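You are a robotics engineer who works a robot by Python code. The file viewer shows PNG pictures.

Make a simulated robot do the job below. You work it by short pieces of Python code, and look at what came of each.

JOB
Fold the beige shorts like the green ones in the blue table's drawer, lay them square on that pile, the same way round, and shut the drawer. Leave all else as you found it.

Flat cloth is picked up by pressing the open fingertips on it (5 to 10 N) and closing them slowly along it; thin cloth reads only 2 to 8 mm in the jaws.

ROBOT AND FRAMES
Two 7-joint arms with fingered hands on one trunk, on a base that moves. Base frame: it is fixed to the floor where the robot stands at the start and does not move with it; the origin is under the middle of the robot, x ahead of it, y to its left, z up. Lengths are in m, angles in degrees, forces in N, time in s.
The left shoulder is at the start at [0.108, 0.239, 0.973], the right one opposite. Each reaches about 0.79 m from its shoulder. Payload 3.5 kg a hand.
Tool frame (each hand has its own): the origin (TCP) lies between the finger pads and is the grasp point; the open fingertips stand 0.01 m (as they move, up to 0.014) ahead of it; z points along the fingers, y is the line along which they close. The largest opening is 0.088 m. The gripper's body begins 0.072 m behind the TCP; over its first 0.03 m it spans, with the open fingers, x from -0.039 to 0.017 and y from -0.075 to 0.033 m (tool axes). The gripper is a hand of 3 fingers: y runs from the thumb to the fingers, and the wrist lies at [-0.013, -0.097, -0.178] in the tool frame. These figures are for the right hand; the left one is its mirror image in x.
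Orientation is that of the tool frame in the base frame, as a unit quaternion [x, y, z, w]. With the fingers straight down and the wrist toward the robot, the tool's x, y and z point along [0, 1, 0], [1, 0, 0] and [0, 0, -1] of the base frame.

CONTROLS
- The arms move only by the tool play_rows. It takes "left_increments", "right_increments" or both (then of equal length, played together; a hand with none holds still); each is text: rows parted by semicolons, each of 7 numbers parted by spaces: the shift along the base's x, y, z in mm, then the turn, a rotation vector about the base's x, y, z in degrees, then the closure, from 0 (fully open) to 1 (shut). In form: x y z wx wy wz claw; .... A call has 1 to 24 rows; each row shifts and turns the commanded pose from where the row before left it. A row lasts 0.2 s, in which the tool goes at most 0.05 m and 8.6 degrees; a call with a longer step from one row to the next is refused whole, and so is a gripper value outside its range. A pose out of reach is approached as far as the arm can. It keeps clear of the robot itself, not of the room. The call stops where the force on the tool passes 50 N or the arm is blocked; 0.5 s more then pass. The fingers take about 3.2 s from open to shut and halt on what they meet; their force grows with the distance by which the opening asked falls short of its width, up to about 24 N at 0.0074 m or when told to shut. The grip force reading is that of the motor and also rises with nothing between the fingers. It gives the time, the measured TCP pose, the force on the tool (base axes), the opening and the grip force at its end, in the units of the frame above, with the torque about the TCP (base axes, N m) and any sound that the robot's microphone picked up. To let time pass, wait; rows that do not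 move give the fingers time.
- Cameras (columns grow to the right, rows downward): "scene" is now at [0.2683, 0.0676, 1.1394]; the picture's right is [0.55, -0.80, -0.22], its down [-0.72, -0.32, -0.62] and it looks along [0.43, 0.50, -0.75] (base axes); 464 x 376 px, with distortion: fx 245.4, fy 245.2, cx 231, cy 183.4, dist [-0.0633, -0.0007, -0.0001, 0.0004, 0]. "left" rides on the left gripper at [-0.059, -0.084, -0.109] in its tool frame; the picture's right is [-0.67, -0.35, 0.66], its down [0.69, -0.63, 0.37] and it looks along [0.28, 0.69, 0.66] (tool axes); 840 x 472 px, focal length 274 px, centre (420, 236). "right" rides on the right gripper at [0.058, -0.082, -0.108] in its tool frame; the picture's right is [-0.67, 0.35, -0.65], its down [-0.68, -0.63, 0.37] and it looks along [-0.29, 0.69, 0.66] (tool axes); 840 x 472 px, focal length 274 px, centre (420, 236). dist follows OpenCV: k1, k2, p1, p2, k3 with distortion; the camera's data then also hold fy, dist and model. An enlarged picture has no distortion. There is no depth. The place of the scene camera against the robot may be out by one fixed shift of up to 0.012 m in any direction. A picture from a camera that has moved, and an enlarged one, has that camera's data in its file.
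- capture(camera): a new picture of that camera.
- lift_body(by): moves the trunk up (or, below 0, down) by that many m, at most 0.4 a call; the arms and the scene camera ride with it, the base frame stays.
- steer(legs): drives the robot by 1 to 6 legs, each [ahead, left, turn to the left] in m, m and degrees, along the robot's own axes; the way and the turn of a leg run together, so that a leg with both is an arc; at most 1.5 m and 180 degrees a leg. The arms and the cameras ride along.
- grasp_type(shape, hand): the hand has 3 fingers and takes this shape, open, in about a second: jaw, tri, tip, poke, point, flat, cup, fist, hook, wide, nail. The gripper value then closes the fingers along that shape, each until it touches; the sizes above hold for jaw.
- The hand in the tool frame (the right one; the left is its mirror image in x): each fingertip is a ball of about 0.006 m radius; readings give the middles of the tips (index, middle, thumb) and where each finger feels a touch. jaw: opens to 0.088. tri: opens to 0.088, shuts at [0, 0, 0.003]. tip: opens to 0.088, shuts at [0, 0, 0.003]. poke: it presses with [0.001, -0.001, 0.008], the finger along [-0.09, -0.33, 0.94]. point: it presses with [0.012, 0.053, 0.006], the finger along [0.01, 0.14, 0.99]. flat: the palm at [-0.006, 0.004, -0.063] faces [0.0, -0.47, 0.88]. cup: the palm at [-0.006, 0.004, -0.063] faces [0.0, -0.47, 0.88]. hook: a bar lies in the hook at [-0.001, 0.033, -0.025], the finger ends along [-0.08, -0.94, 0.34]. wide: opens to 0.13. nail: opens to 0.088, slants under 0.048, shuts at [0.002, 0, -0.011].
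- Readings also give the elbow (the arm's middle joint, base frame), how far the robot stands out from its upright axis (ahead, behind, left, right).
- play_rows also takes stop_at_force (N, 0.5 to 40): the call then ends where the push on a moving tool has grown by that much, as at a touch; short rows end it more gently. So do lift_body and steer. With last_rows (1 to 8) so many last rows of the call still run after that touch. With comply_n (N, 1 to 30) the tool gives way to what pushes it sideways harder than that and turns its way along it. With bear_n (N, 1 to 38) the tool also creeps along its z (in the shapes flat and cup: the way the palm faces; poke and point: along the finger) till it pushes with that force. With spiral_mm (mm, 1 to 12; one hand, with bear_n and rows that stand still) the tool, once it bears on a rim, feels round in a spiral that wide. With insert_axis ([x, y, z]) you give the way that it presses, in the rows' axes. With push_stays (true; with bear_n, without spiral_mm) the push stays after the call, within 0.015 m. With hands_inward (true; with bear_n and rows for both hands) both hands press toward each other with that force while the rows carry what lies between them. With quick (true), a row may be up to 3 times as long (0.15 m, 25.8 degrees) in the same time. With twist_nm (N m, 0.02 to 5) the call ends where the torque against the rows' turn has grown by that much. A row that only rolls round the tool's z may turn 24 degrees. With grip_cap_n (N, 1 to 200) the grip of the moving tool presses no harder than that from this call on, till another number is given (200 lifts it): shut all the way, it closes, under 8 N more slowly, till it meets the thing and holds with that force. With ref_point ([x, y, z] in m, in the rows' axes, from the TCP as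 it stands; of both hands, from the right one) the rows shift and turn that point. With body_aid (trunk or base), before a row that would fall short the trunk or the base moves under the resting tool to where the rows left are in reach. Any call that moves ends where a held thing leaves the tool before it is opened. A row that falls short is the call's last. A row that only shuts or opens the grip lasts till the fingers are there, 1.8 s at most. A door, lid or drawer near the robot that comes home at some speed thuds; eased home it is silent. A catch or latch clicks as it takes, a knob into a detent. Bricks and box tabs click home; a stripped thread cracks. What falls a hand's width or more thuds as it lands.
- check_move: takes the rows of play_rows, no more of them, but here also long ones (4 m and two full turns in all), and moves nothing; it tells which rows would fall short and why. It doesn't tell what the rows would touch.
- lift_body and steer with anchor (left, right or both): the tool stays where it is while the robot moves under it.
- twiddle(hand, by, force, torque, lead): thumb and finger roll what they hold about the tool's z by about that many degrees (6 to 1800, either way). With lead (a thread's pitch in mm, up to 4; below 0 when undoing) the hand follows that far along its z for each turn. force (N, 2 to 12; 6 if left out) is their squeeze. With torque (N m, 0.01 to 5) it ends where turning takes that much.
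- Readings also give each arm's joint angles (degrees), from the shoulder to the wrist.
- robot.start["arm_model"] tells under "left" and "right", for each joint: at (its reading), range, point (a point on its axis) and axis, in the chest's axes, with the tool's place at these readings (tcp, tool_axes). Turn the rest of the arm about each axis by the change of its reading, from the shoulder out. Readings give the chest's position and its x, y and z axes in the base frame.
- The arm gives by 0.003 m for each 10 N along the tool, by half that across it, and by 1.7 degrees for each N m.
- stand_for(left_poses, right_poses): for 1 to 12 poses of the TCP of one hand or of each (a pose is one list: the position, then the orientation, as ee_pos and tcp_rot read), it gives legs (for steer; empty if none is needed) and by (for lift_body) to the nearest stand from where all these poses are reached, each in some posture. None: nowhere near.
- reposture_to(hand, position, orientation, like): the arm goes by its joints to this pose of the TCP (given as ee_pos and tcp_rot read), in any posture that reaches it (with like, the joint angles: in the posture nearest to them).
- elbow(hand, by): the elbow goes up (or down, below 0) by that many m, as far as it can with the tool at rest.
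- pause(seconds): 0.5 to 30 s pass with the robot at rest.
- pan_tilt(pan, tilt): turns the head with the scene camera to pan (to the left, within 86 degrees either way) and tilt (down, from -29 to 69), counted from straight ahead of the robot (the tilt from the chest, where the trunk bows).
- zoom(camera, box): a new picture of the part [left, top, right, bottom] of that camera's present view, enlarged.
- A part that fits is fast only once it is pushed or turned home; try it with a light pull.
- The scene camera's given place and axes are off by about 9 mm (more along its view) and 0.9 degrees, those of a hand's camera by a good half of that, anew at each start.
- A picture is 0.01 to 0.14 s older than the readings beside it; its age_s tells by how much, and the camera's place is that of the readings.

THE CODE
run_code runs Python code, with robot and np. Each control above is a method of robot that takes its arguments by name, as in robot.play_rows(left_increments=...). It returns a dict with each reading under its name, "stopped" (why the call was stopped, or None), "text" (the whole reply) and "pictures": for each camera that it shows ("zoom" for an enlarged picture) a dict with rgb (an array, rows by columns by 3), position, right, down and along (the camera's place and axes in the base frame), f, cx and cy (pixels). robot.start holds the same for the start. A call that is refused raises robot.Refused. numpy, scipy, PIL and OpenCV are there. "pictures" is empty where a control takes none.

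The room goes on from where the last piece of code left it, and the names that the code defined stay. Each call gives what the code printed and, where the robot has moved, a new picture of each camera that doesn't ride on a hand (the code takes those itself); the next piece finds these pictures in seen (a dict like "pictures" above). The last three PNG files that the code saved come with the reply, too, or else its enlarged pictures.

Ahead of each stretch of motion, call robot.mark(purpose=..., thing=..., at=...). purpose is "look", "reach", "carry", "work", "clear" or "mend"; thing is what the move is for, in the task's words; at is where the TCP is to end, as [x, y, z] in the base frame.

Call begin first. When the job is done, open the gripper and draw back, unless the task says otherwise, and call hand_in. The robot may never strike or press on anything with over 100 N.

Request:
begin()

```text
The code runs in /workdir/runs/start0.
t: 0.0
left_ee_pos: [0.3295, 0.4535, 0.7936]
left_tcp_rot: [0.707, 0.707, -0.001, 0.001]
left_force: [0.0, 0.0, 0.0]
left_torque: [0.0, 0.0, 0.0]
left_gripper_width: 0.0876
left_grasp_force: 0.2
left_shape: jaw
left_fingertips: [[-0.0053, 0.0484, 0.0022], [0.0088, 0.0495, 0.002], [0.0001, -0.0497, 0.0006]]
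left_joint angles: [-43.6, 57.3, 65.7, 139.8, 100.2, -71.6, 32.5]
left_elbow: [-0.054, 0.491, 0.939]
right_ee_pos: [0.4464, 0.0892, 0.8818]
right_tcp_rot: [0.707, 0.707, -0.001, 0.0]
right_force: [0.0, 0.0, 0.0]
right_torque: [0.0, 0.0, 0.0]
right_gripper_width: 0.0876
right_grasp_force: 0.1
right_shape: jaw
right_fingertips: [[0.0045, 0.0487, 0.0022], [-0.0083, 0.0498, 0.0032], [-0.0006, -0.0508, 0.0009]]
right_joint angles: [139.8, 29.6, -85.7, 112.8, -133.1, 105.4, -98.9]
right_elbow: [0.408, -0.197, 1.133]
trunk travel left (down, up): [-0.073, 0.381]
robot x, y, heading: [0.0009, -0.002, 0.1]
stands out: [0.51, 0.24, 0.56, 0.29]
chest position: [0.0854, 0.0018, 0.9765]
chest axes: [[0.9273, -0.0007, -0.3742], [0.0, 1.0, -0.0019], [0.3742, 0.0017, 0.9273]]
head pan, tilt: [36.5, 32.5]
at 0 s; pictures: scene
```

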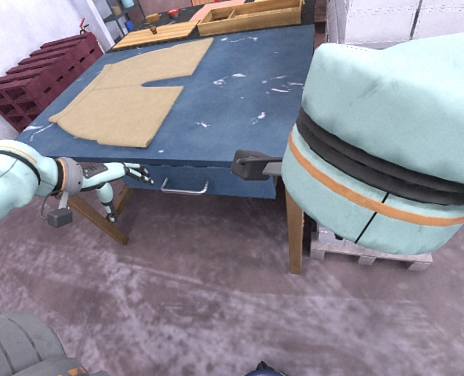

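```python
from PIL import Image
import json
print({k:v for k,v in robot.start.items() if k not in('pictures','text')})
def save(p,name,scale=1):
    im=Image.fromarray(np.asarray(p['rgb']).astype(np.uint8))
    if scale!=1: im=im.resize((int(im.width*scale),int(im.height*scale)),Image.LANCZOS)
    im.save(name)
P={}
for c in ['scene','left','right']:
    r=robot.capture(camera=c)
    p=r['pictures'][c]; P[c]=p
    print(c,{k:v for k,v in p.items() if k!='rgb'})
    save(p,c+'.png',2 if c=='scene' else 1)
```

```text
{'stopped': None, 't': 0.0, 'left_ee_pos': [0.3295, 0.4535, 0.7936], 'left_tcp_rot': [0.707, 0.707, -0.001, 0.001], 'left_force': [0.0, 0.0, 0.0], 'left_torque': [0.0, 0.0, 0.0], 'left_gripper_width': 0.0876, 'left_grasp_force': 0.2, 'left_shape': 'jaw', 'left_fingertips': [[-0.0053, 0.0484, 0.0022], [0.0088, 0.0495, 0.002], [0.0001, -0.0497, 0.0006]], 'left_joint angles': [-43.6, 57.3, 65.7, 139.8, 100.2, -71.6, 32.5], 'left_elbow': [-0.054, 0.491, 0.939], 'right_ee_pos': [0.4464, 0.0892, 0.8818], 'right_tcp_rot': [0.707, 0.707, -0.001, 0.0], 'right_force': [0.0, 0.0, 0.0], 'right_torque': [0.0, 0.0, 0.0], 'right_gripper_width': 0.0876, 'right_grasp_force': 0.1, 'right_shape': 'jaw', 'right_fingertips': [[0.0045, 0.0487, 0.0022], [-0.0083, 0.0498, 0.0032], [-0.0006, -0.0508, 0.0009]], 'right_joint angles': [139.8, 29.6, -85.7, 112.8, -133.1, 105.4, -98.9], 'right_elbow': [0.408, -0.197, 1.133], 'trunk travel left (down, up)': [-0.073, 0.381], 'robot x, y, heading': [0.0009, -0.002, 0.1], 'stands out': [0.51, 0.24, 0.56, 0.29], 'chest position': [0.0854, 0.0018, 0.9765], 'chest axes': [[0.9273, -0.0007, -0.3742], [0.0, 1.0, -0.0019], [0.3742, 0.0017, 0.9273]], 'head pan, tilt': [36.5, 32.5], 'arm_model': {'left': {'at': [-43.62, 57.3, 65.72, 139.81, 100.19,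 -71.58, 32.51], 'range': [[-66.0, 170.0], [-23.0, 147.0], [-147.0, 147.0], [2.0, 144.0], [-164.0, 164.0], [-164.0, 164.0], [-172.0, 172.0]], 'point': [[0.0363, 0.1712, 0.0006], [0.0225, 0.2369, 0.0059], [-0.0251, 0.3074, -0.0247], [-0.116, 0.4897, -0.0862], [-0.0321, 0.5003, -0.0409], [0.1342, 0.4629, 0.0527], [0.1814, 0.4629, 0.0244]], 'axis': [[0.0017, -0.9548, -0.2972], [0.726, 0.2055, -0.6563], [0.527, -0.7794, 0.3389], [0.4801, -0.056, -0.8754], [-0.8551, 0.1927, -0.4813], [-0.668, -0.73, -0.1445], [-0.8585, -0.0011, 0.5129]], 'slides': [False, False, False, False, False, False, False], 'tcp': [0.2909, 0.4505, -0.0756], 'tool_axes': [[-0.0001, 1.0, 0.002], [0.9262, -0.0007, 0.377], [0.377, 0.0019, -0.9262]]}, 'right': {'at': [139.83, 29.62, -85.67, 112.79, -133.12, 105.4, -98.89], 'range': [[-66.0, 170.0], [-23.0, 147.0], [-147.0, 147.0], [2.0, 144.0], [-164.0, 164.0], [-164.0, 164.0], [-172.0, 172.0]], 'point': [[0.0365, -0.1748, 0.0], [0.0493, -0.2319, 0.0335], [0.106, -0.2306, 0.1038], [0.2405, -0.199, 0.2656], [0.2427, -0.1042, 0.2508], [0.2098, 0.0728, 0.1774], [0.257, 0.0729, 0.1491]], 'axis': [[-0.0003, -0.9559, 0.2939], [0.7663, -0.189, -0.614], [0.6273, 0.0139, 0.7786], [-0.7746, 0.1143, 0.622], [-0.1689, 0.9104, -0.3776], [-0.0112, 0.1364, -0.9906], [0.8576, 0.0018, -0.5144]], 'slides': [False, False, False, False, False, False, False], 'tcp': [0.3664, 0.0859, 0.049], 'tool_axes': [[-0.0005, 1.0, 0.0027], [0.9269, -0.0005, 0.3753], [0.3753, 0.0027, -0.9269]]}}}
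scene {'position': array([0.2683, 0.0676, 1.1394]), 'right': array([ 0.5514, -0.8044, -0.221 ]), 'down': array([-0.7165, -0.321 , -0.6194]), 'along': array([ 0.4273,  0.4999, -0.7533]), 'f': 245.4, 'cx': 231.0, 'cy': 183.4, 'fy': 245.2, 'dist': array([-0.0633, -0.0007, -0.0001,  0.0004,  0.    ]), 'model': 'radial', 'age_s': 0.071}
left {'position': array([0.2456, 0.3956, 0.9034]), 'right': array([-0.3493, -0.6696, -0.6555]), 'down': array([-0.6288,  0.6862, -0.3659]), 'along': array([ 0.6948,  0.2844, -0.6606]), 'f': 274.2, 'cx': 420.0, 'cy': 236.0, 'age_s': 0.087}
right {'position': array([0.3634, 0.1471, 0.99  ]), 'right': array([ 0.349 , -0.6706,  0.6546]), 'down': array([-0.6308, -0.6846, -0.3651]), 'along': array([ 0.693 , -0.2856, -0.6619]), 'f': 274.2, 'cx': 420.0, 'cy': 236.0, 'age_s': 0.09}
at 0 s; pictures: scene.png, left.png, right.png
```

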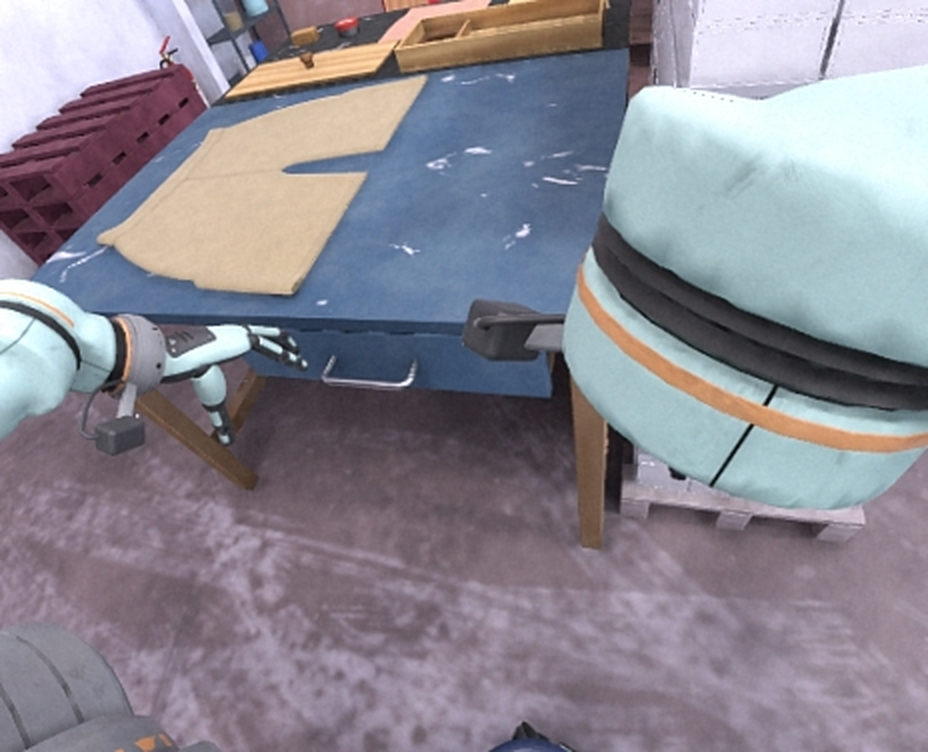

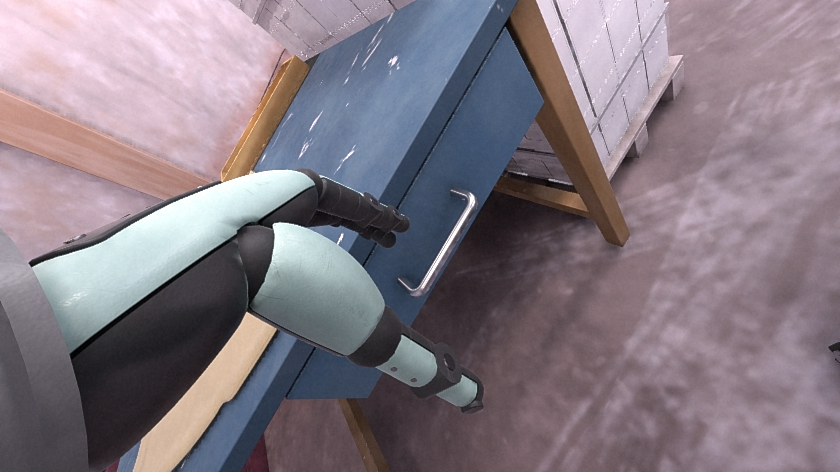

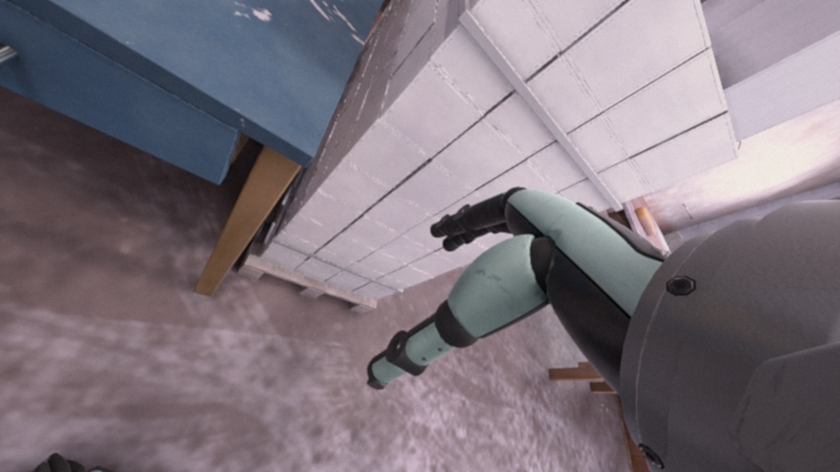

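```python
import cv2
from scipy.spatial.transform import Rotation as R
def ray(p,u,v):
    x=(u-p['cx'])/p['f']; y=(v-p['cy'])/p.get('fy',p['f'])
    if 'dist' in p and p['dist'] is not None and np.any(p['dist']):
        K=np.array([[p['f'],0,p['cx']],[0,p.get('fy',p['f']),p['cy']],[0,0,1]])
        x,y=cv2.undistortPoints(np.array([[[u,v]]],float),K,np.array(p['dist'],float))[0,0]
    d=np.array(p['along'])+x*np.array(p['right'])+y*np.array(p['down'])
    return np.array(p['position'],float),d/np.linalg.norm(d)
def onz(p,u,v,z):
    o,d=ray(p,u,v); return o+d*(z-o[2])/d[2]
def tri(*obs):
    A=np.zeros((3,3));b=np.zeros(3);rs=[]
    for p,u,v in obs:
        o,d=ray(p,u,v);M=np.eye(3)-np.outer(d,d);A+=M;b+=M@o;rs.append((o,M))
    X=np.linalg.solve(A,b)
    return X,[float(np.linalg.norm(M@(X-o))) for o,M in rs]
def proj(p,X):
    d=np.array(X,float)-p['position'];z=d@p['along'];x=d@p['right']/z;y=d@p['down']/z
    if 'dist' in p and p['dist'] is not None:
        k=p['dist'];r2=x*x+y*y;s=1+k[0]*r2+k[1]*r2*r2;x*=s;y*=s
    return np.array([p['cx']+p['f']*x,p['cy']+p.get('fy',p['f'])*y])
def zoom(c,box,name):
    r=robot.zoom(camera=c,box=box);p=r['pictures']['zoom'];save(p,name);print(name,p['rgb'].shape,{k:v for k,v in p.items() if k!='rgb'});return p
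np.set_printoptions(precision=4,suppress=True)
Z1=zoom('scene',[0,20,240,200],'z1.png')
Z2=zoom('scene',[110,130,310,280],'z2.png')
Z3=zoom('left',[340,140,560,320],'z3.png')
```

```text
z1.png (380, 464, 3) {'position': array([0.2683, 0.0676, 1.1394]), 'right': array([ 0.5514, -0.8044, -0.221 ]), 'down': array([-0.7165, -0.321 , -0.6194]), 'along': array([ 0.4273,  0.4999, -0.7533]), 'f': 423.9, 'cx': 447.9, 'cy': 333.1, 'age_s': 0.071}
z2.png (380, 464, 3) {'position': array([0.2683, 0.0676, 1.1394]), 'right': array([ 0.5514, -0.8044, -0.221 ]), 'down': array([-0.7165, -0.321 , -0.6194]), 'along': array([ 0.4273,  0.4999, -0.7533]), 'f': 556.2, 'cx': 281.8, 'cy': 139.1, 'age_s': 0.071}
z3.png (472, 840, 3) {'position': array([0.2456, 0.3956, 0.9034]), 'right': array([-0.3493, -0.6696, -0.6555]), 'down': array([-0.6288,  0.6862, -0.3659]), 'along': array([ 0.6948,  0.2844, -0.6606]), 'f': 718.9, 'cx': 341.3, 'cy': 251.7, 'age_s': 0.087}
at 0 s; pictures: z1.png, z2.png, z3.png
```

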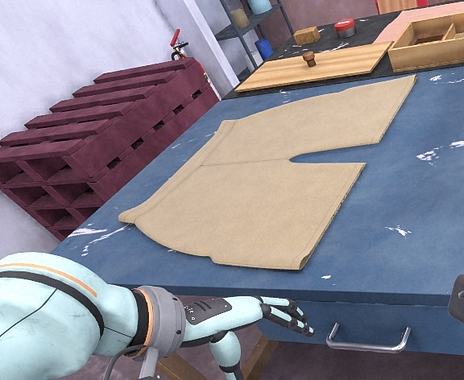

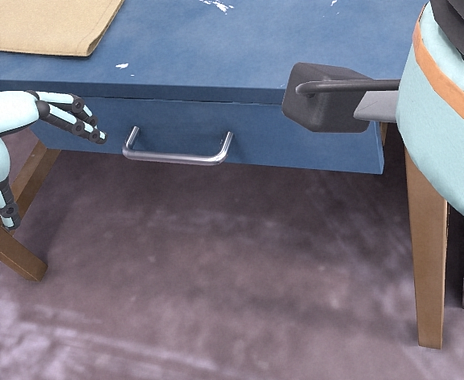

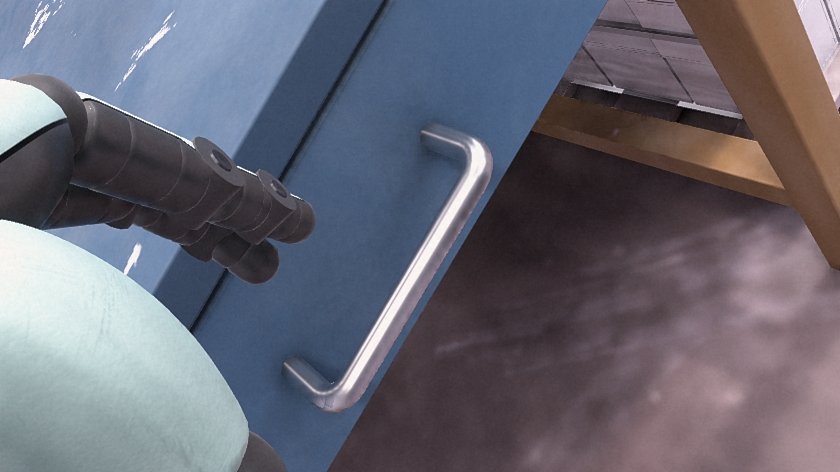

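```python
# handle bases
for n,a,b in [('hL base',(136,129),(288,366)),('hR base',(230.5,134),(424,133)),('hL corner',(128,153),(335,399)),('hR corner',(219,160),(482,158)),('white fleck',(122,66),(133,259))]:
    print(n,tri((Z2,*a),(Z3,*b)))
print('drawer lower right',tri((Z2,383,174),(P['left'],543,102),(P['right'],220,185)))
print('leg foot',tri((Z2,430,348),(P['left'],620,246),(P['right'],203,294)))
print('fleck',tri((P['scene'],260,116),(P['left'],394,63),(P['right'],262,14)))
```

```text
hL base (array([0.4691, 0.5562, 0.6674]), [0.004455454499446455, 0.004455454499446389])
hR base (array([0.508 , 0.4303, 0.6756]), [0.005100223023547604, 0.005100223023547325])
hL corner (array([0.437 , 0.5411, 0.6644]), [0.004865631895626897, 0.004865631895627081])
hR corner (array([0.4711, 0.4185, 0.6757]), [0.006404530300256986, 0.006404530300256993])
white fleck (array([0.4955, 0.5506, 0.7558]), [0.0028271171460534524, 0.0028271171460534246])
drawer lower right (array([0.5599, 0.2672, 0.6204]), [0.01028783606092332, 0.004090845283198856, 0.00665654296614194])
leg foot (array([ 0.603 ,  0.244 , -0.0551]), [0.017794742796934725, 0.009939746151521066, 0.01400638711391694])
fleck (array([0.6887, 0.3632, 0.7587]), [0.010662166698814127, 0.0011046933477943343, 0.009933856555619793])
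at 0 s; pictures: none, as the robot has not moved
```

```python
def projN(p,X):
    d=X-np.array(p['position']);z=d@p['along'];x=d@p['right']/z;y=d@p['down']/z
    if 'dist' in p and p['dist'] is not None:
        k=p['dist'];r2=x*x+y*y;s=1+k[0]*r2+k[1]*r2*r2;x=x*s;y=y*s
        z=np.where(r2>3,-1,z)
    u=p['cx']+p['f']*x;v=p['cy']+p.get('fy',p['f'])*y
    return np.where(z>0.01,u,-1e4),np.where(z>0.01,v,-1e4)
from PIL import ImageDraw
def top(p,z,xr,yr,name=None,res=0.0012,O=(0,0),ang=0,grid=0.1):
    # picture up = +x', picture left = +y' in frame (O,ang)
    xs=np.arange(xr[1],xr[0],-res);ys=np.arange(yr[1],yr[0],-res)
    Yy,Xx=np.meshgrid(ys,xs);c,s=np.cos(np.radians(ang)),np.sin(np.radians(ang))
    X=np.stack([O[0]+c*Xx-s*Yy,O[1]+s*Xx+c*Yy,np.full_like(Xx,z)],-1)
    u,v=projN(p,X)
    im=cv2.remap(np.asarray(p['rgb']).astype(np.uint8),u.astype(np.float32),v.astype(np.float32),cv2.INTER_CUBIC)
    I=Image.fromarray(im);D=ImageDraw.Draw(I)
    if grid:
        for x in np.arange(np.ceil(xr[0]/grid)*grid,xr[1],grid):
            r=(xr[1]-x)/res
            for y in np.arange(np.ceil(yr[0]/grid)*grid,yr[1],grid):
                cc=(yr[1]-y)/res;D.line([cc-4,r,cc+4,r],fill=(255,0,0));D.line([cc,r-4,cc,r+4],fill=(255,0,0))
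            D.text((2,r-5),'%.2f'%x,fill=(255,255,0))
        for y in np.arange(np.ceil(yr[0]/grid)*grid,yr[1],grid):
            D.text(((yr[1]-y)/res-10,2),'%.2f'%y,fill=(255,255,0))
    if name:I.save(name)
    return im
top(P['scene'],0.755,(0.2,1.5),(0,1.4),'top.png',res=0.0015)
Z4=zoom('scene',[80,0,330,100],'z4.png')
```

```text
z4.png (380, 464, 3) {'position': array([0.2683, 0.0676, 1.1394]), 'right': array([ 0.5514, -0.8044, -0.221 ]), 'down': array([-0.7165, -0.321 , -0.6194]), 'along': array([ 0.4273,  0.4999, -0.7533]), 'f': 427.2, 'cx': 282.7, 'cy': 388.5, 'age_s': 0.071}
at 0 s; pictures: top.png, z4.png
```

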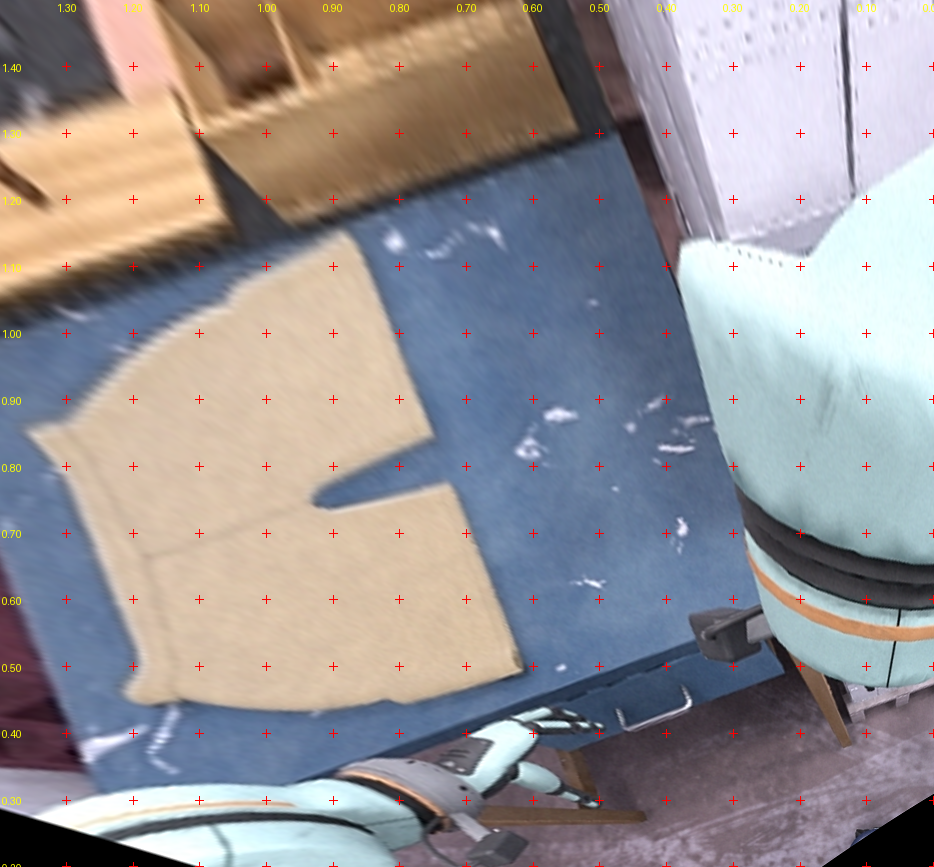

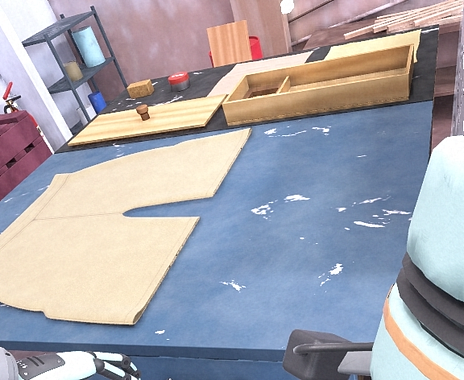

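```python
robot.mark(purpose="look",thing="floor beside the blue table",at=[0.3295,0.4535,0.7936])
r=robot.pan_tilt(pan=84,tilt=35)
print(r['text'])
p=robot.capture(camera='scene')['pictures']['scene'];P['s2']=p;save(p,'s.png',2)
print({k:v for k,v in p.items() if k!='rgb'})
```

```text
t: 1.6
left_ee_pos: [0.3296, 0.4535, 0.7936]
left_tcp_rot: [0.707, 0.707, -0.002, 0.001]
left_force: [-0.2, 0.0, 0.3]
left_torque: [0.03, -0.08, -0.03]
left_gripper_width: 0.0876
left_grasp_force: 0.0
left_shape: jaw
left_fingertips: [[-0.0053, 0.0484, 0.0022], [0.0088, 0.0495, 0.002], [0.0001, -0.0497, 0.0006]]
left_joint angles: [-43.6, 57.4, 65.7, 139.7, 100.3, -71.6, 32.5]
left_elbow: [-0.054, 0.492, 0.939]
right_ee_pos: [0.446, 0.0892, 0.8816]
right_tcp_rot: [0.707, 0.707, -0.002, -0.001]
right_force: [0.3, -0.2, 0.4]
right_torque: [-0.04, 0.05, 0.12]
right_gripper_width: 0.0876
right_grasp_force: 0.1
right_shape: jaw
right_fingertips: [[0.0045, 0.0487, 0.0022], [-0.0083, 0.0498, 0.0032], [-0.0006, -0.0508, 0.0009]]
right_joint angles: [139.8, 29.6, -85.7, 112.8, -133.1, 105.4, -98.9]
right_elbow: [0.408, -0.197, 1.133]
trunk travel left (down, up): [-0.073, 0.381]
robot x, y, heading: [0.0009, -0.002, 0.1]
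stands out: [0.51, 0.24, 0.56, 0.29]
chest position: [0.0853, 0.0019, 0.9765]
chest axes: [[0.9273, -0.0007, -0.3742], [0.0, 1.0, -0.0019], [0.3742, 0.0018, 0.9273]]
head pan, tilt: [84.0, 35.1]
{'position': array([0.1948, 0.1099, 1.1637]), 'right': array([ 0.9222, -0.1055, -0.3719]), 'down': array([-0.362 , -0.5732, -0.7351]), 'along': array([-0.1356,  0.8126, -0.5668]), 'f': 245.4, 'cx': 231.0, 'cy': 183.4, 'fy': 245.2, 'dist': array([-0.0633, -0.0007, -0.0001,  0.0004,  0.    ]), 'model': 'radial', 'age_s': 0.088}
at 2 s; pictures: scene, s.png
```

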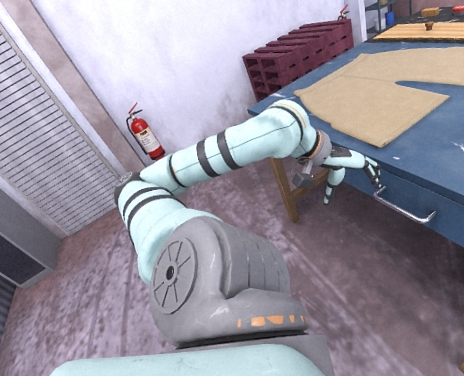

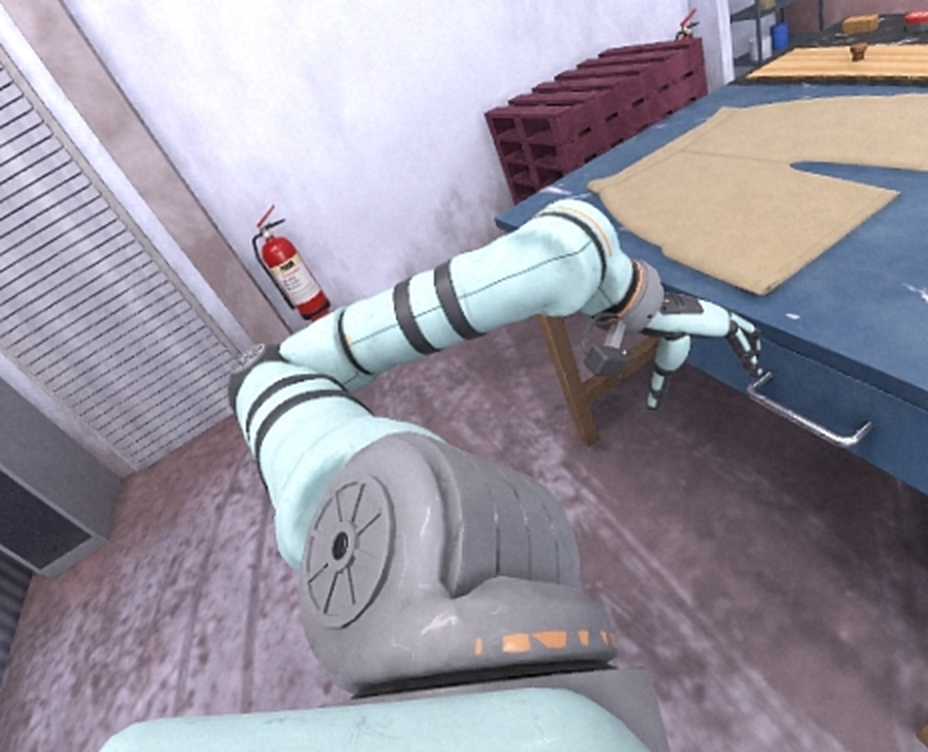

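```python
p=P['s2']
for n,uv in [('table FL corner',(497,218)),('edge pt',(928,385)),('hem near',(760,294)),('waist near',(588,184)),('waist far',(722,108)),('crotch',(790,165)),('hem inner near',(898,189)),('fleck',(792,316))]:
    print(n,onz(p,uv[0]/2,uv[1]/2,0.755))
for n,uv in [('leg FL foot',(590,442)),('extinguisher',(320,320)),('door',(135,470)),('cab',(108,540)),('cab2',(45,575))]:
    print(n,onz(p,uv[0]/2,uv[1]/2,0.0))
a=top(P['scene'],0.755,(-0.2,0.9),(-0.5,1.0),'t1.png',res=0.002,O=(0.4885,0.493),ang=17)
a=top(P['s2'],0.755,(-0.2,0.9),(-0.5,1.0),'t2.png',res=0.002,O=(0.4885,0.493),ang=17)
a=top(P['s2'],0.0,(-1.5,1.5),(-1,2.5),'t3.png',res=0.005,O=(0.4885,0.493),ang=17,grid=0.5)
```

```text
table FL corner [0.2403 1.1952 0.755 ]
edge pt [0.5249 0.3964 0.755 ]
hem near [0.4889 0.6065 0.755 ]
waist near [0.45   1.1708 0.755 ]
waist far [0.8279 1.2961 0.755 ]
crotch [0.7257 0.8988 0.755 ]
hem inner near [0.7626 0.7115 0.755 ]
fleck [0.492  0.5484 0.755 ]
leg FL foot [0.2702 1.1521 0.    ]
extinguisher [-0.9131  2.8047  0.    ]
door [-1.9096  1.9912  0.    ]
cab [-1.8231  1.5291  0.    ]
cab2 [-2.1652  1.4499  0.    ]
at 2 s; pictures: t1.png, t2.png, t3.png
```

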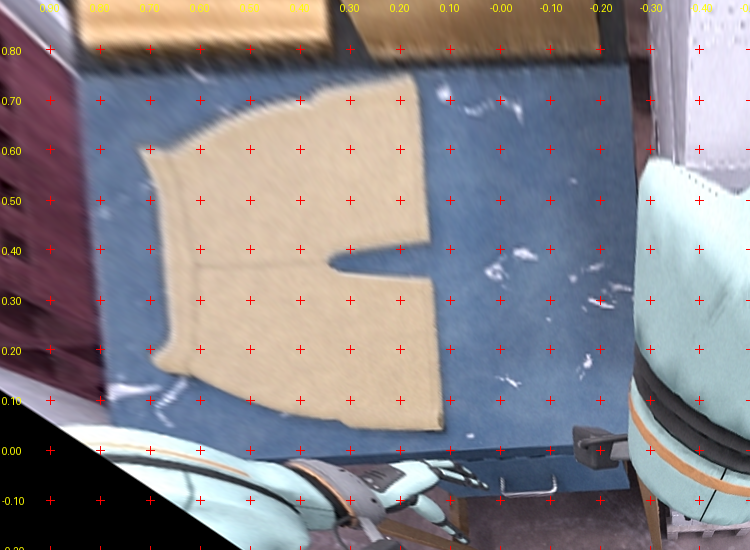

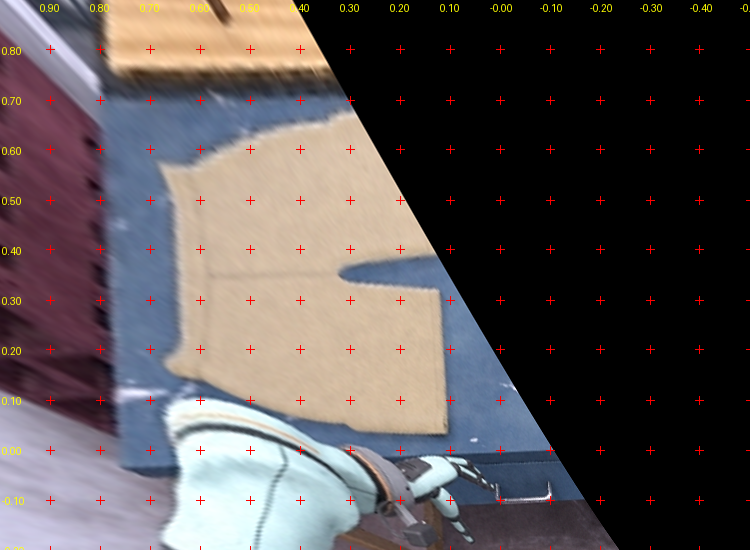

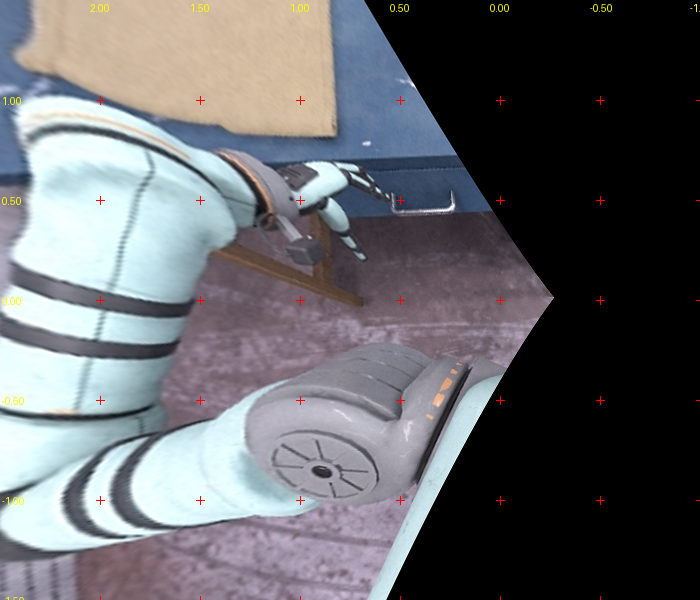

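```python
robot.mark(purpose="look",thing="room between base and drawer",at=[0.3295,0.4535,0.7936])
r=robot.pan_tilt(pan=10,tilt=66)
p=robot.capture(camera='scene')['pictures']['scene'];P['s3']=p;save(p,'s.png',2)
print({k:v for k,v in p.items() if k!='rgb'})
```

```text
{'position': array([0.2294, 0.0141, 1.0969]), 'right': array([ 0.1608, -0.985 , -0.063 ]), 'down': array([-0.9865, -0.1584, -0.0405]), 'along': array([ 0.0299,  0.0687, -0.9972]), 'f': 245.4, 'cx': 231.0, 'cy': 183.4, 'fy': 245.2, 'dist': array([-0.0633, -0.0007, -0.0001,  0.0004,  0.    ]), 'model': 'radial', 'age_s': 0.083}
at 3 s; pictures: scene, s.png
```

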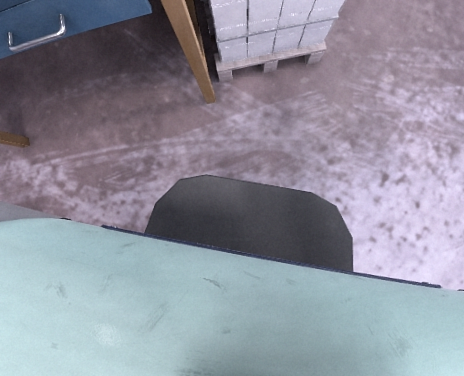

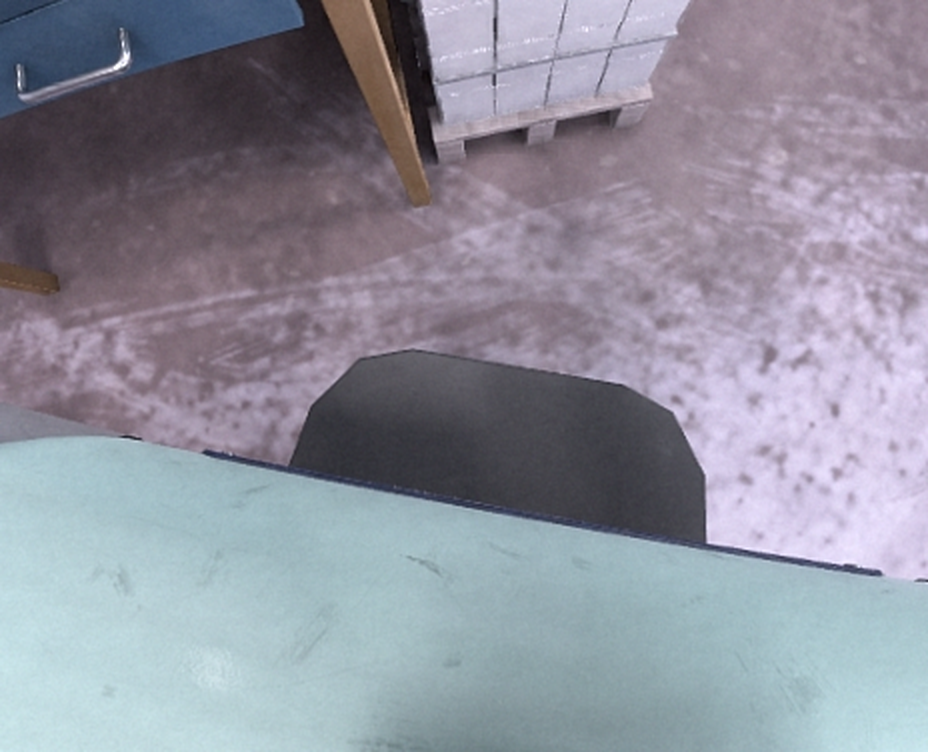

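```python
print(P['s3']['position'])
for z in [0.8,0.7,0.6,0.5]:
    rows=[f"100 0 0 0 0 0 0",f"0 -450 {int((z-0.7936)*1000)} 0 0 0 0"]+["-20 0 0 0 0 0 0"]*14
    r=robot.check_move(left_increments=';'.join(rows))
    print(z,r['text'])
print(r.keys())
```

```text
[0.2294 0.0141 1.0969]
0.8 left hand would fall short: row 2, 3, 4, 5, 6, 7, 8, 9, 10, 11, 12, 13, 14, 15, 16 (row 2: joint 1, 4 at its end (1 is at the shoulder); short by 0.292 m and 0.0 degrees; no clear posture reaches the last pose from here; it does with the base -0.1 m ahead and 0.0 to the left and the trunk moved by 0.15; with body_aid the robot looks for a place from which the rows are in reach)
left fingertips at the last pose, as now bent (base frame): [[0.198, -0.002, 0.799], [0.199, 0.012, 0.798], [0.099, 0.003, 0.8]]
0.7 left hand would fall short: row 2, 3, 4, 5, 6, 7, 8, 9, 10, 11, 12, 13, 14, 15, 16 (row 2: joint 1, 4 at its end (1 is at the shoulder); short by 0.276 m and 0.0 degrees; no clear posture reaches the last pose from here; it does with the base -0.071 m ahead and 0.071 to the left and the trunk moved by 0.15; with body_aid the robot looks for a place from which the rows are in reach)
left fingertips at the last pose, as now bent (base frame): [[0.198, -0.002, 0.7], [0.199, 0.012, 0.699], [0.099, 0.003, 0.701]]
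0.6 left hand would fall short: row 2, 3, 4, 5, 6, 7, 8, 9, 10, 11, 12, 13, 14, 15, 16 (row 2: joint 1, 2 at its end (1 is at the shoulder); short by 0.193 m and 0.0 degrees; no clear posture reaches the last pose from here; it does with the base -0.2 m ahead and 0.0 to the left; with body_aid the robot looks for a place from which the rows are in reach)
left fingertips at the last pose, as now bent (base frame): [[0.198, -0.002, 0.6], [0.199, 0.012, 0.599], [0.099, 0.003, 0.601]]
0.5 left hand would fall short: row 8, 10, 11, 12, 13, 14, 15, 16 (row 8: the arm would meet the robot's body; short by 0.02 m and 0.0 degrees; no clear posture reaches the last pose from here; it does with the base -0.2 m ahead and 0.0 to the left; with body_aid the robot looks for a place from which the rows are in reach)
left fingertips at the last pose, as now bent (base frame): [[0.198, -0.002, 0.5], [0.199, 0.012, 0.499], [0.099, 0.003, 0.501]]
dict_keys(['stopped', 'text', 'left hand would fall short', 'left fingertips at the last pose, as now bent (base frame)', 'pictures'])
at 3 s; pictures: scene
```

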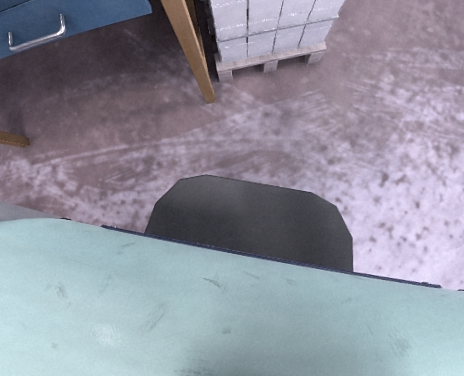

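```python
from scipy.optimize import least_squares
AM=robot.start['arm_model']
def fk_chest(hand,q):
    m=AM[hand];Rm=np.eye(3);t=np.zeros(3);pts=[]
    for i in range(7):
        a=np.array(m['axis'][i]);a=a/np.linalg.norm(a);pt=np.array(m['point'][i])
        pts.append(Rm@pt+t)
        Ri=R.from_rotvec(a*np.radians(q[i]-m['at'][i])).as_matrix()
        t=t+Rm@(pt-Ri@pt);Rm=Rm@Ri
    return Rm@np.array(m['tcp'])+t,Rm@np.array(m['tool_axes']).T,np.array(pts)
def chest(s): return np.array(s['chest position']),np.array(s['chest axes']).T
def fk(hand,q,ch):
    p,Rm,pts=fk_chest(hand,q);return ch[0]+ch[1]@p,ch[1]@Rm,ch[0]+pts@ch[1].T
S=r0=robot.capture(camera='scene')
print(S.keys())
S=robot.start
for h in ['left','right']:
    print(fk(h,S[h+'_joint angles'],chest(S)))
def ik(hand,pos,Rm,ch,q0,w=0.002):
    rg=np.array(AM[hand]['range'],float);lo=rg[:,0]+2;hi=rg[:,1]-2
    q0=np.clip(q0,lo+.01,hi-.01)
    def f(q):
        p,Rq,_=fk(hand,q,ch)
        return np.r_[(p-pos)*100,R.from_matrix(Rq@Rm.T).as_rotvec()*20,(q-q0)*w]
    s=least_squares(f,q0,bounds=(lo,hi),max_nfev=60)
    e=f(s.x);return s.x,np.linalg.norm(e[:3])/100,np.degrees(np.linalg.norm(e[3:6])/20)
R0=np.array([[0,1,0],[1,0,0],[0,0,-1.]]).T
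def ori(yaw=0,pitch=0,roll=0):
    # yaw: heading of tool y (fingers side); pitch: fingers tilt forward from straight down; roll about heading
    return (R.from_euler('z',yaw,degrees=True)*R.from_euler('x',roll,degrees=True)*R.from_euler('y',-pitch,degrees=True)).as_matrix()@R0
print(ori(0,45))
rng=np.random.default_rng(0)
def iks(hand,pos,Rm,ch,n=20):
    rg=np.array(AM[hand]['range'],float);out=[]
    for i in range(n):
        q,e,a=ik(hand,np.array(pos),Rm,ch,rng.uniform(rg[:,0]*0.8,rg[:,1]*0.8))
        if e<0.003 and a<1: out.append(q)
    return out
ch=chest(S)
for pos in [(0.46,-0.40,0.67),(0.12,-0.40,0.67)]:
    print(pos)
    for q in iks('right',pos,ori(0,50),ch,14): print(np.round(q),fk('right',q,ch)[2][3])
```

```text
dict_keys(['stopped', 'text', 'taken', 'pictures'])
(array([0.3269, 0.452 , 0.7966]), array([[ 0.0008,  0.9999,  0.0028],
       [ 1.    , -0.0009, -0.    ],
       [-0.0001,  0.0028, -0.9999]]), array([[ 0.1193,  0.173 ,  0.9631],
       [ 0.1085,  0.2387,  0.9731],
       [ 0.0529,  0.3092,  0.9624],
       [-0.0544,  0.4914,  0.939 ],
       [ 0.0404,  0.5021,  0.9496],
       [ 0.2296,  0.4647,  0.9742],
       [ 0.2628,  0.4646,  0.9303]]))
(array([0.4434, 0.0874, 0.8842]), array([[ 0.0005,  1.    ,  0.0003],
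       [ 1.    , -0.0004, -0.0001],
       [-0.0002,  0.0003, -1.    ]]), array([[ 0.1192, -0.173 ,  0.9632],
       [ 0.1437, -0.2301,  0.9895],
       [ 0.2226, -0.2287,  1.0335],
       [ 0.4079, -0.1968,  1.133 ],
       [ 0.4044, -0.1021,  1.1182],
       [ 0.3464,  0.0748,  1.062 ],
       [ 0.3795,  0.0747,  1.0181]]))
[[ 0.      0.7071  0.7071]
 [ 1.      0.      0.    ]
 [ 0.      0.7071 -0.7071]]
(0.46, -0.4, 0.67)
[ -15.   30.   14.  121. -162.    0. -163.] [-0.0231 -0.3968  0.7466]
[  55.  -21.  105.  123.   98. -112.  -48.] [ 0.2563 -0.1254  0.7103]
[-15.  31.  14. 121. -62.  -1.  98.] [-0.023  -0.4004  0.7491]
[   9.  -11.   50.  122. -120.   59.   96.] [ 0.071  -0.2018  0.6666]
[-15.  30.  14. 121.  24.  -1.  11.] [-0.0231 -0.3967  0.7466]
[ -15.   30.   14.  121. -155.    1. -170.] [-0.0231 -0.3966  0.7465]
[  85.   89. -141.  122.  -28. -110. -170.] [ 0.2646 -0.5125  0.9795]
[  85.   89. -141.  122.  -28. -110. -170.] [ 0.2646 -0.5125  0.9795]
[  1.  -4.  40. 122.  91. -46. -53.] [ 0.0353 -0.2394  0.6726]
[-15.  72. -13. 121. -64. -51. 150.] [ 0.0605 -0.5257  0.8816]
[ 20.  94. -63. 122. -45. -84. 170.] [ 0.169  -0.5393  0.9509]
[  -7.    9.   28.  121. -104.   27.  113.] [-0.0033 -0.3021  0.6936]
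(0.12, -0.4, 0.67)
[-32.  83. -67. 115.  15. 136. -82.] [ 0.0281 -0.5299  0.9497]
[-38. -21.  59. 115. 162. -93. -75.] [-0.1163 -0.1411  0.7956]
[-64.  13.  17. 113. -20.  69.  15.] [-0.1904 -0.2699  0.9329]
[-59.  67. -28. 114.  22. 105. -53.] [-0.0634 -0.4875  0.9872]
[-49.  76. -44. 114.  21. 119. -66.] [-0.0181 -0.5135  0.9723]
[-64.  13.  17. 113. -20.  69.  15.] [-0.1904 -0.27    0.9329]
[  11.  -21.  121.  115. -129.  150.   38.] [ 0.0453 -0.155   0.6825]
[132. 142. 132. 106.  15. 125. -67.] [ 0.0022 -0.497   0.9727]
[-64.  13.  17. 113. -20.  69.  15.] [-0.1904 -0.2698  0.9328]
[-38. -21.  59. 115. -73.  93.  49.] [-0.1164 -0.141   0.7958]
at 3 s; pictures: none, as the robot has not moved
```

```python
def pose(s,h): return np.array(s[h+'_ee_pos'],float),R.from_quat(s[h+'_tcp_rot']).as_matrix()
def longrow(p0,Ra,p1,Rb,c=0):
    d=(np.array(p1)-p0)*1000;w=np.degrees(R.from_matrix(Rb@Ra.T).as_rotvec())
    return ' '.join('%.2f'%x for x in np.r_[d,w,c])
p0,Ra=pose(robot.start,'left')
import time
# fingers pointing to -y (toward the body) from the left
Rs=ori(-90,80)
for x in [0.1,0.0]:
  for z in [0.70,0.62]:
    rows=[longrow(p0,Ra,(x+0.1,0.36,z),Rs),"-100 0 0 0 0 0 0"]+["0 -20 0 0 0 0 0"]*15
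    t=time.time();r=robot.check_move(left_increments=';'.join(rows))
    print(x,z,r['text'].split('\n')[0][:260],time.time()-t)
# fingers pointing back toward the body from the front
Rs=ori(-135,80)
for z in [0.85,0.75,0.68,0.6]:
    rows=[longrow(p0,Ra,(0.33,0.25,z),ori(-70,60)),longrow(np.array((0.33,0.25,z)),ori(-70,60),(0.33,0.02,z),ori(-120,80))]+["-20 0 0 0 0 0 0"]*15
    r=robot.check_move(left_increments=';'.join(rows))
    print(z,r['text'].split('\n')[0][:260])
```

```text
0.1 0.7 left hand would fall short: row 1, 2, 3, 4, 5, 6, 7, 8, 9, 10, 11, 12, 13, 14, 15, 16, 17 (row 1: joint 5 at its end (1 is at the shoulder); short by 0.087 m and 54.0 degrees; no clear posture reaches the last pose from here; it does with the base -0.1 m ahead 0.22887110710144043
0.1 0.62 left hand would fall short: row 1, 2, 3, 4, 5, 6, 7, 8, 9, 10, 11, 12, 13, 14, 15, 16, 17 (row 1: joint 5 at its end (1 is at the shoulder); short by 0.105 m and 51.0 degrees; no clear posture reaches the last pose from here; it does with the base -0.141 m ahe 0.2524557113647461
0.0 0.7 left hand would fall short: row 1, 2, 3, 4, 5, 6, 7, 8, 9, 10, 11, 12, 13, 14, 15, 16, 17 (row 1: joint 5 at its end (1 is at the shoulder); short by 0.138 m and 60.0 degrees; no clear posture reaches the last pose from here; it does with the base -0.071 m ahe 0.22144341468811035
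0.0 0.62 left hand would fall short: row 1, 2, 3, 4, 5, 6, 7, 8, 9, 10, 11, 12, 13, 14, 15, 16, 17 (row 1: joint 5 at its end (1 is at the shoulder); short by 0.15 m and 58.0 degrees; no clear posture reaches the last pose from here; it does with the base -0.141 m ahea 0.24450087547302246
0.85 left hand would fall short: row 10, 11, 12, 13, 14, 15, 16, 17 (row 10: the arm would meet the robot's body; short by 0.011 m and 0.0 degrees; no clear posture reaches the last pose from here; it does with the base -0.071 m ahead and 0.071 to the left and the 
0.75 left hand would fall short: row 2, 12, 13, 14, 15, 16, 17 (row 2: joint 5 at its end (1 is at the shoulder); short by 0.009 m and 2.0 degrees; no clear posture reaches the last pose from here; it does with the base 0.0 m ahead and -0.1 to the left; with body_a
0.68 left hand would fall short: row 2, 3, 4, 5, 11, 12, 13, 14, 15, 16, 17 (row 2: joint 5 at its end (1 is at the shoulder); short by 0.053 m and 13.0 degrees; no clear posture reaches the last pose from here; it does with the base -0.2 m ahead and 0.0 to the lef
0.6 left hand would fall short: row 2, 3, 4, 5, 6, 7, 8, 9, 11, 12, 13, 14, 15, 16, 17 (row 2: joint 5 at its end (1 is at the shoulder); short by 0.098 m and 23.0 degrees; no clear posture reaches the last pose from here; it does with the base -0.141 m ahead and
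at 3 s; pictures: scene
```

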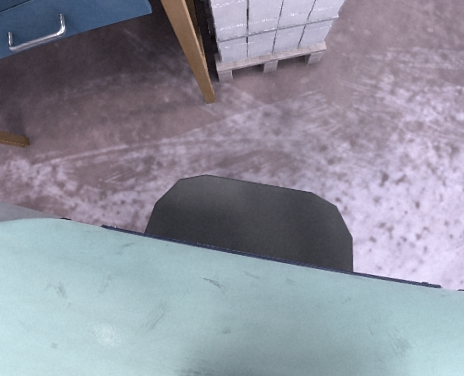

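```python
ch=chest(robot.start)
def track(hand,poses,q,ch,show=True,w=0.002):
    out=[]
    for pos,Rm in poses:
        q,e,a=ik(hand,np.array(pos,float),Rm,ch,q,w);out.append(q)
        if show: print(np.round(pos,3),np.round(q),'e %.3f a %.1f'%(e,a),'elbow',fk(hand,q,ch)[2][3])
    return out
for q0 in ([-15,72,-13,121,-64,-51,150],[-10,40,30,110,90,-30,-20],[-10,50,10,110,-20,30,30]):
    track('right',[((x,-0.36,0.67),ori(0,50)) for x in np.linspace(0.54,0.16,6)],np.array(q0,float),ch);print()
# folding-like poses
for q0 in ([-10,40,50,110,90,-60,20],[-10,40,50,110,-50,60,100]):
    track('right',[((x,-0.26,0.76),ori(0,10)) for x in np.linspace(0.3,0.8,6)],np.array(q0,float),ch);print()
p0,Ra=pose(robot.start,'right')
rows=[longrow(p0,Ra,(0.47,-0.36,0.73),ori(0,50)),"70 0 -60 0 0 0 0"]+["-50 0 0 0 0 0 0"]*8
print(robot.check_move(right_increments=';'.join(rows))['text'])
```

```text
[ 0.54 -0.36  0.67] [  6.  67. -23. 116. -49. -47. 132.] e 0.000 a 0.0 elbow [ 0.1219 -0.513   0.8313]
[ 0.464 -0.36   0.67 ] [-10.  69. -19. 125. -57. -54. 140.] e 0.000 a 0.0 elbow [ 0.0682 -0.5196  0.8587]
[ 0.388 -0.36   0.67 ] [-25.  71. -17. 130. -68. -62. 149.] e 0.000 a 0.0 elbow [ 0.0232 -0.5191  0.893 ]
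[ 0.312 -0.36   0.67 ] [-39.  71. -19. 132. -79. -71. 160.] e 0.000 a 0.0 elbow [-0.0116 -0.5129  0.9275]
[ 0.236 -0.36   0.67 ] [-49.  69. -23. 129. -88. -82. 170.] e 0.000 a 0.0 elbow [-0.0404 -0.5014  0.9549]
[ 0.16 -0.36  0.67] [-53.  69. -33. 127. -90. -95. 170.] e 0.010 a 4.8 elbow [-0.0524 -0.4949  0.9694]

[ 0.54 -0.36  0.67] [  6.  10.  21. 116.  60. -24. -32.] e 0.000 a 0.0 elbow [ 0.0655 -0.3021  0.6717]
[ 0.464 -0.36   0.67 ] [-11.  15.  17. 125.  66. -14. -37.] e 0.000 a 0.0 elbow [-0.0178 -0.3242  0.7068]
[ 0.388 -0.36   0.67 ] [-21.  -1.  25. 130. 104. -29. -70.] e 0.000 a 0.0 elbow [-0.0684 -0.2467  0.7251]
[ 0.312 -0.36   0.67 ] [-31. -11.  31. 132. 125. -44. -83.] e 0.000 a 0.0 elbow [-0.1023 -0.1898  0.7607]
[ 0.236 -0.36   0.67 ] [-41. -17.  35. 129. 143. -60. -89.] e 0.000 a 0.0 elbow [-0.1242 -0.1528  0.8   ]
[ 0.16 -0.36  0.67] [-50. -19.  38. 123. 159. -75. -91.] e 0.000 a 0.0 elbow [-0.1395 -0.1344  0.835 ]

[ 0.54 -0.36  0.67] [  1.  30.   7. 116.  -7. -12.  43.] e 0.000 a 0.0 elbow [ 0.0547 -0.3923  0.7096]
[ 0.464 -0.36   0.67 ] [-13.  26.  10. 125. -10.  -6.  41.] e 0.000 a 0.0 elbow [-0.0211 -0.3748  0.7312]
[ 0.388 -0.36   0.67 ] [-27.  20.  12. 130. -13.   6.  37.] e 0.000 a 0.0 elbow [-0.0904 -0.3446  0.7692]
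[ 0.312 -0.36   0.67 ] [-41.  15.  14. 131. -16.  21.  32.] e 0.000 a 0.0 elbow [-0.1436 -0.3067  0.8202]
[ 0.236 -0.36   0.67 ] [-54.  11.  14. 129. -19.  39.  25.] e 0.000 a 0.0 elbow [-0.1755 -0.271   0.874 ]
[ 0.16 -0.36  0.67] [-63.   8.  14. 122. -23.  58.  18.] e 0.000 a 0.0 elbow [-0.1895 -0.2448  0.9184]

[ 0.3  -0.26  0.76] [-64.  85.  49. 142.  67. -19.  43.] e 0.084 a 23.4 elbow [ 0.0476 -0.5286  1.0355]
[ 0.4  -0.26  0.76] [-64. 114.  67. 142.  55. -58. 103.] e 0.042 a 9.5 elbow [ 0.2017 -0.5146  1.0537]
[ 0.5  -0.26  0.76] [-64. 124.  68. 135.  48. -65. 115.] e 0.000 a 0.0 elbow [ 0.2489 -0.4938  1.053 ]
[ 0.6  -0.26  0.76] [-63. 135.  69. 113.  54. -52. 103.] e 0.000 a 0.0 elbow [ 0.2996 -0.4588  1.0511]
[ 0.7  -0.26  0.76] [-64. 145.  70.  90.  62. -38.  86.] e 0.016 a 2.4 elbow [ 0.3357 -0.4245  1.0424]
[ 0.8  -0.26  0.76] [-64. 145.  69.  81.  61. -25.  79.] e 0.087 a 9.5 elbow [ 0.3356 -0.4247  1.042 ]

[ 0.3  -0.26  0.76] [-64.  85.  49. 142.  67. -19.  44.] e 0.084 a 23.4 elbow [ 0.0477 -0.5286  1.0355]
[ 0.4  -0.26  0.76] [-64. 114.  67. 142.  55. -58. 103.] e 0.042 a 9.5 elbow [ 0.2017 -0.5146  1.0537]
[ 0.5  -0.26  0.76] [-64. 124.  68. 135.  48. -65. 115.] e 0.000 a 0.0 elbow [ 0.2489 -0.4938  1.053 ]
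[ 0.6  -0.26  0.76] [-63. 135.  69. 113.  54. -52. 103.] e 0.000 a 0.0 elbow [ 0.2996 -0.4588  1.0511]
[ 0.7  -0.26  0.76] [-64. 145.  70.  90.  62. -38.  86.] e 0.016 a 2.4 elbow [ 0.3357 -0.4245  1.0424]
[ 0.8  -0.26  0.76] [-64. 145.  69.  81.  61. -25.  79.] e 0.087 a 9.5 elbow [ 0.3356 -0.4247  1.042 ]

right hand would fall short: row 1, 2, 3, 4, 5, 6, 7, 8, 9, 10 (row 1: joint 4 at its end (1 is at the shoulder); short by 0.326 m and 34.0 degrees; another posture of the arm reaches the last pose; with body_aid the robot looks for a place from which the rows are in reach)
right fingertips at the last pose, as now bent (base frame): [[0.172, -0.356, 0.708], [0.173, -0.37, 0.708], [0.108, -0.361, 0.633]]
at 3 s; pictures: scene
```

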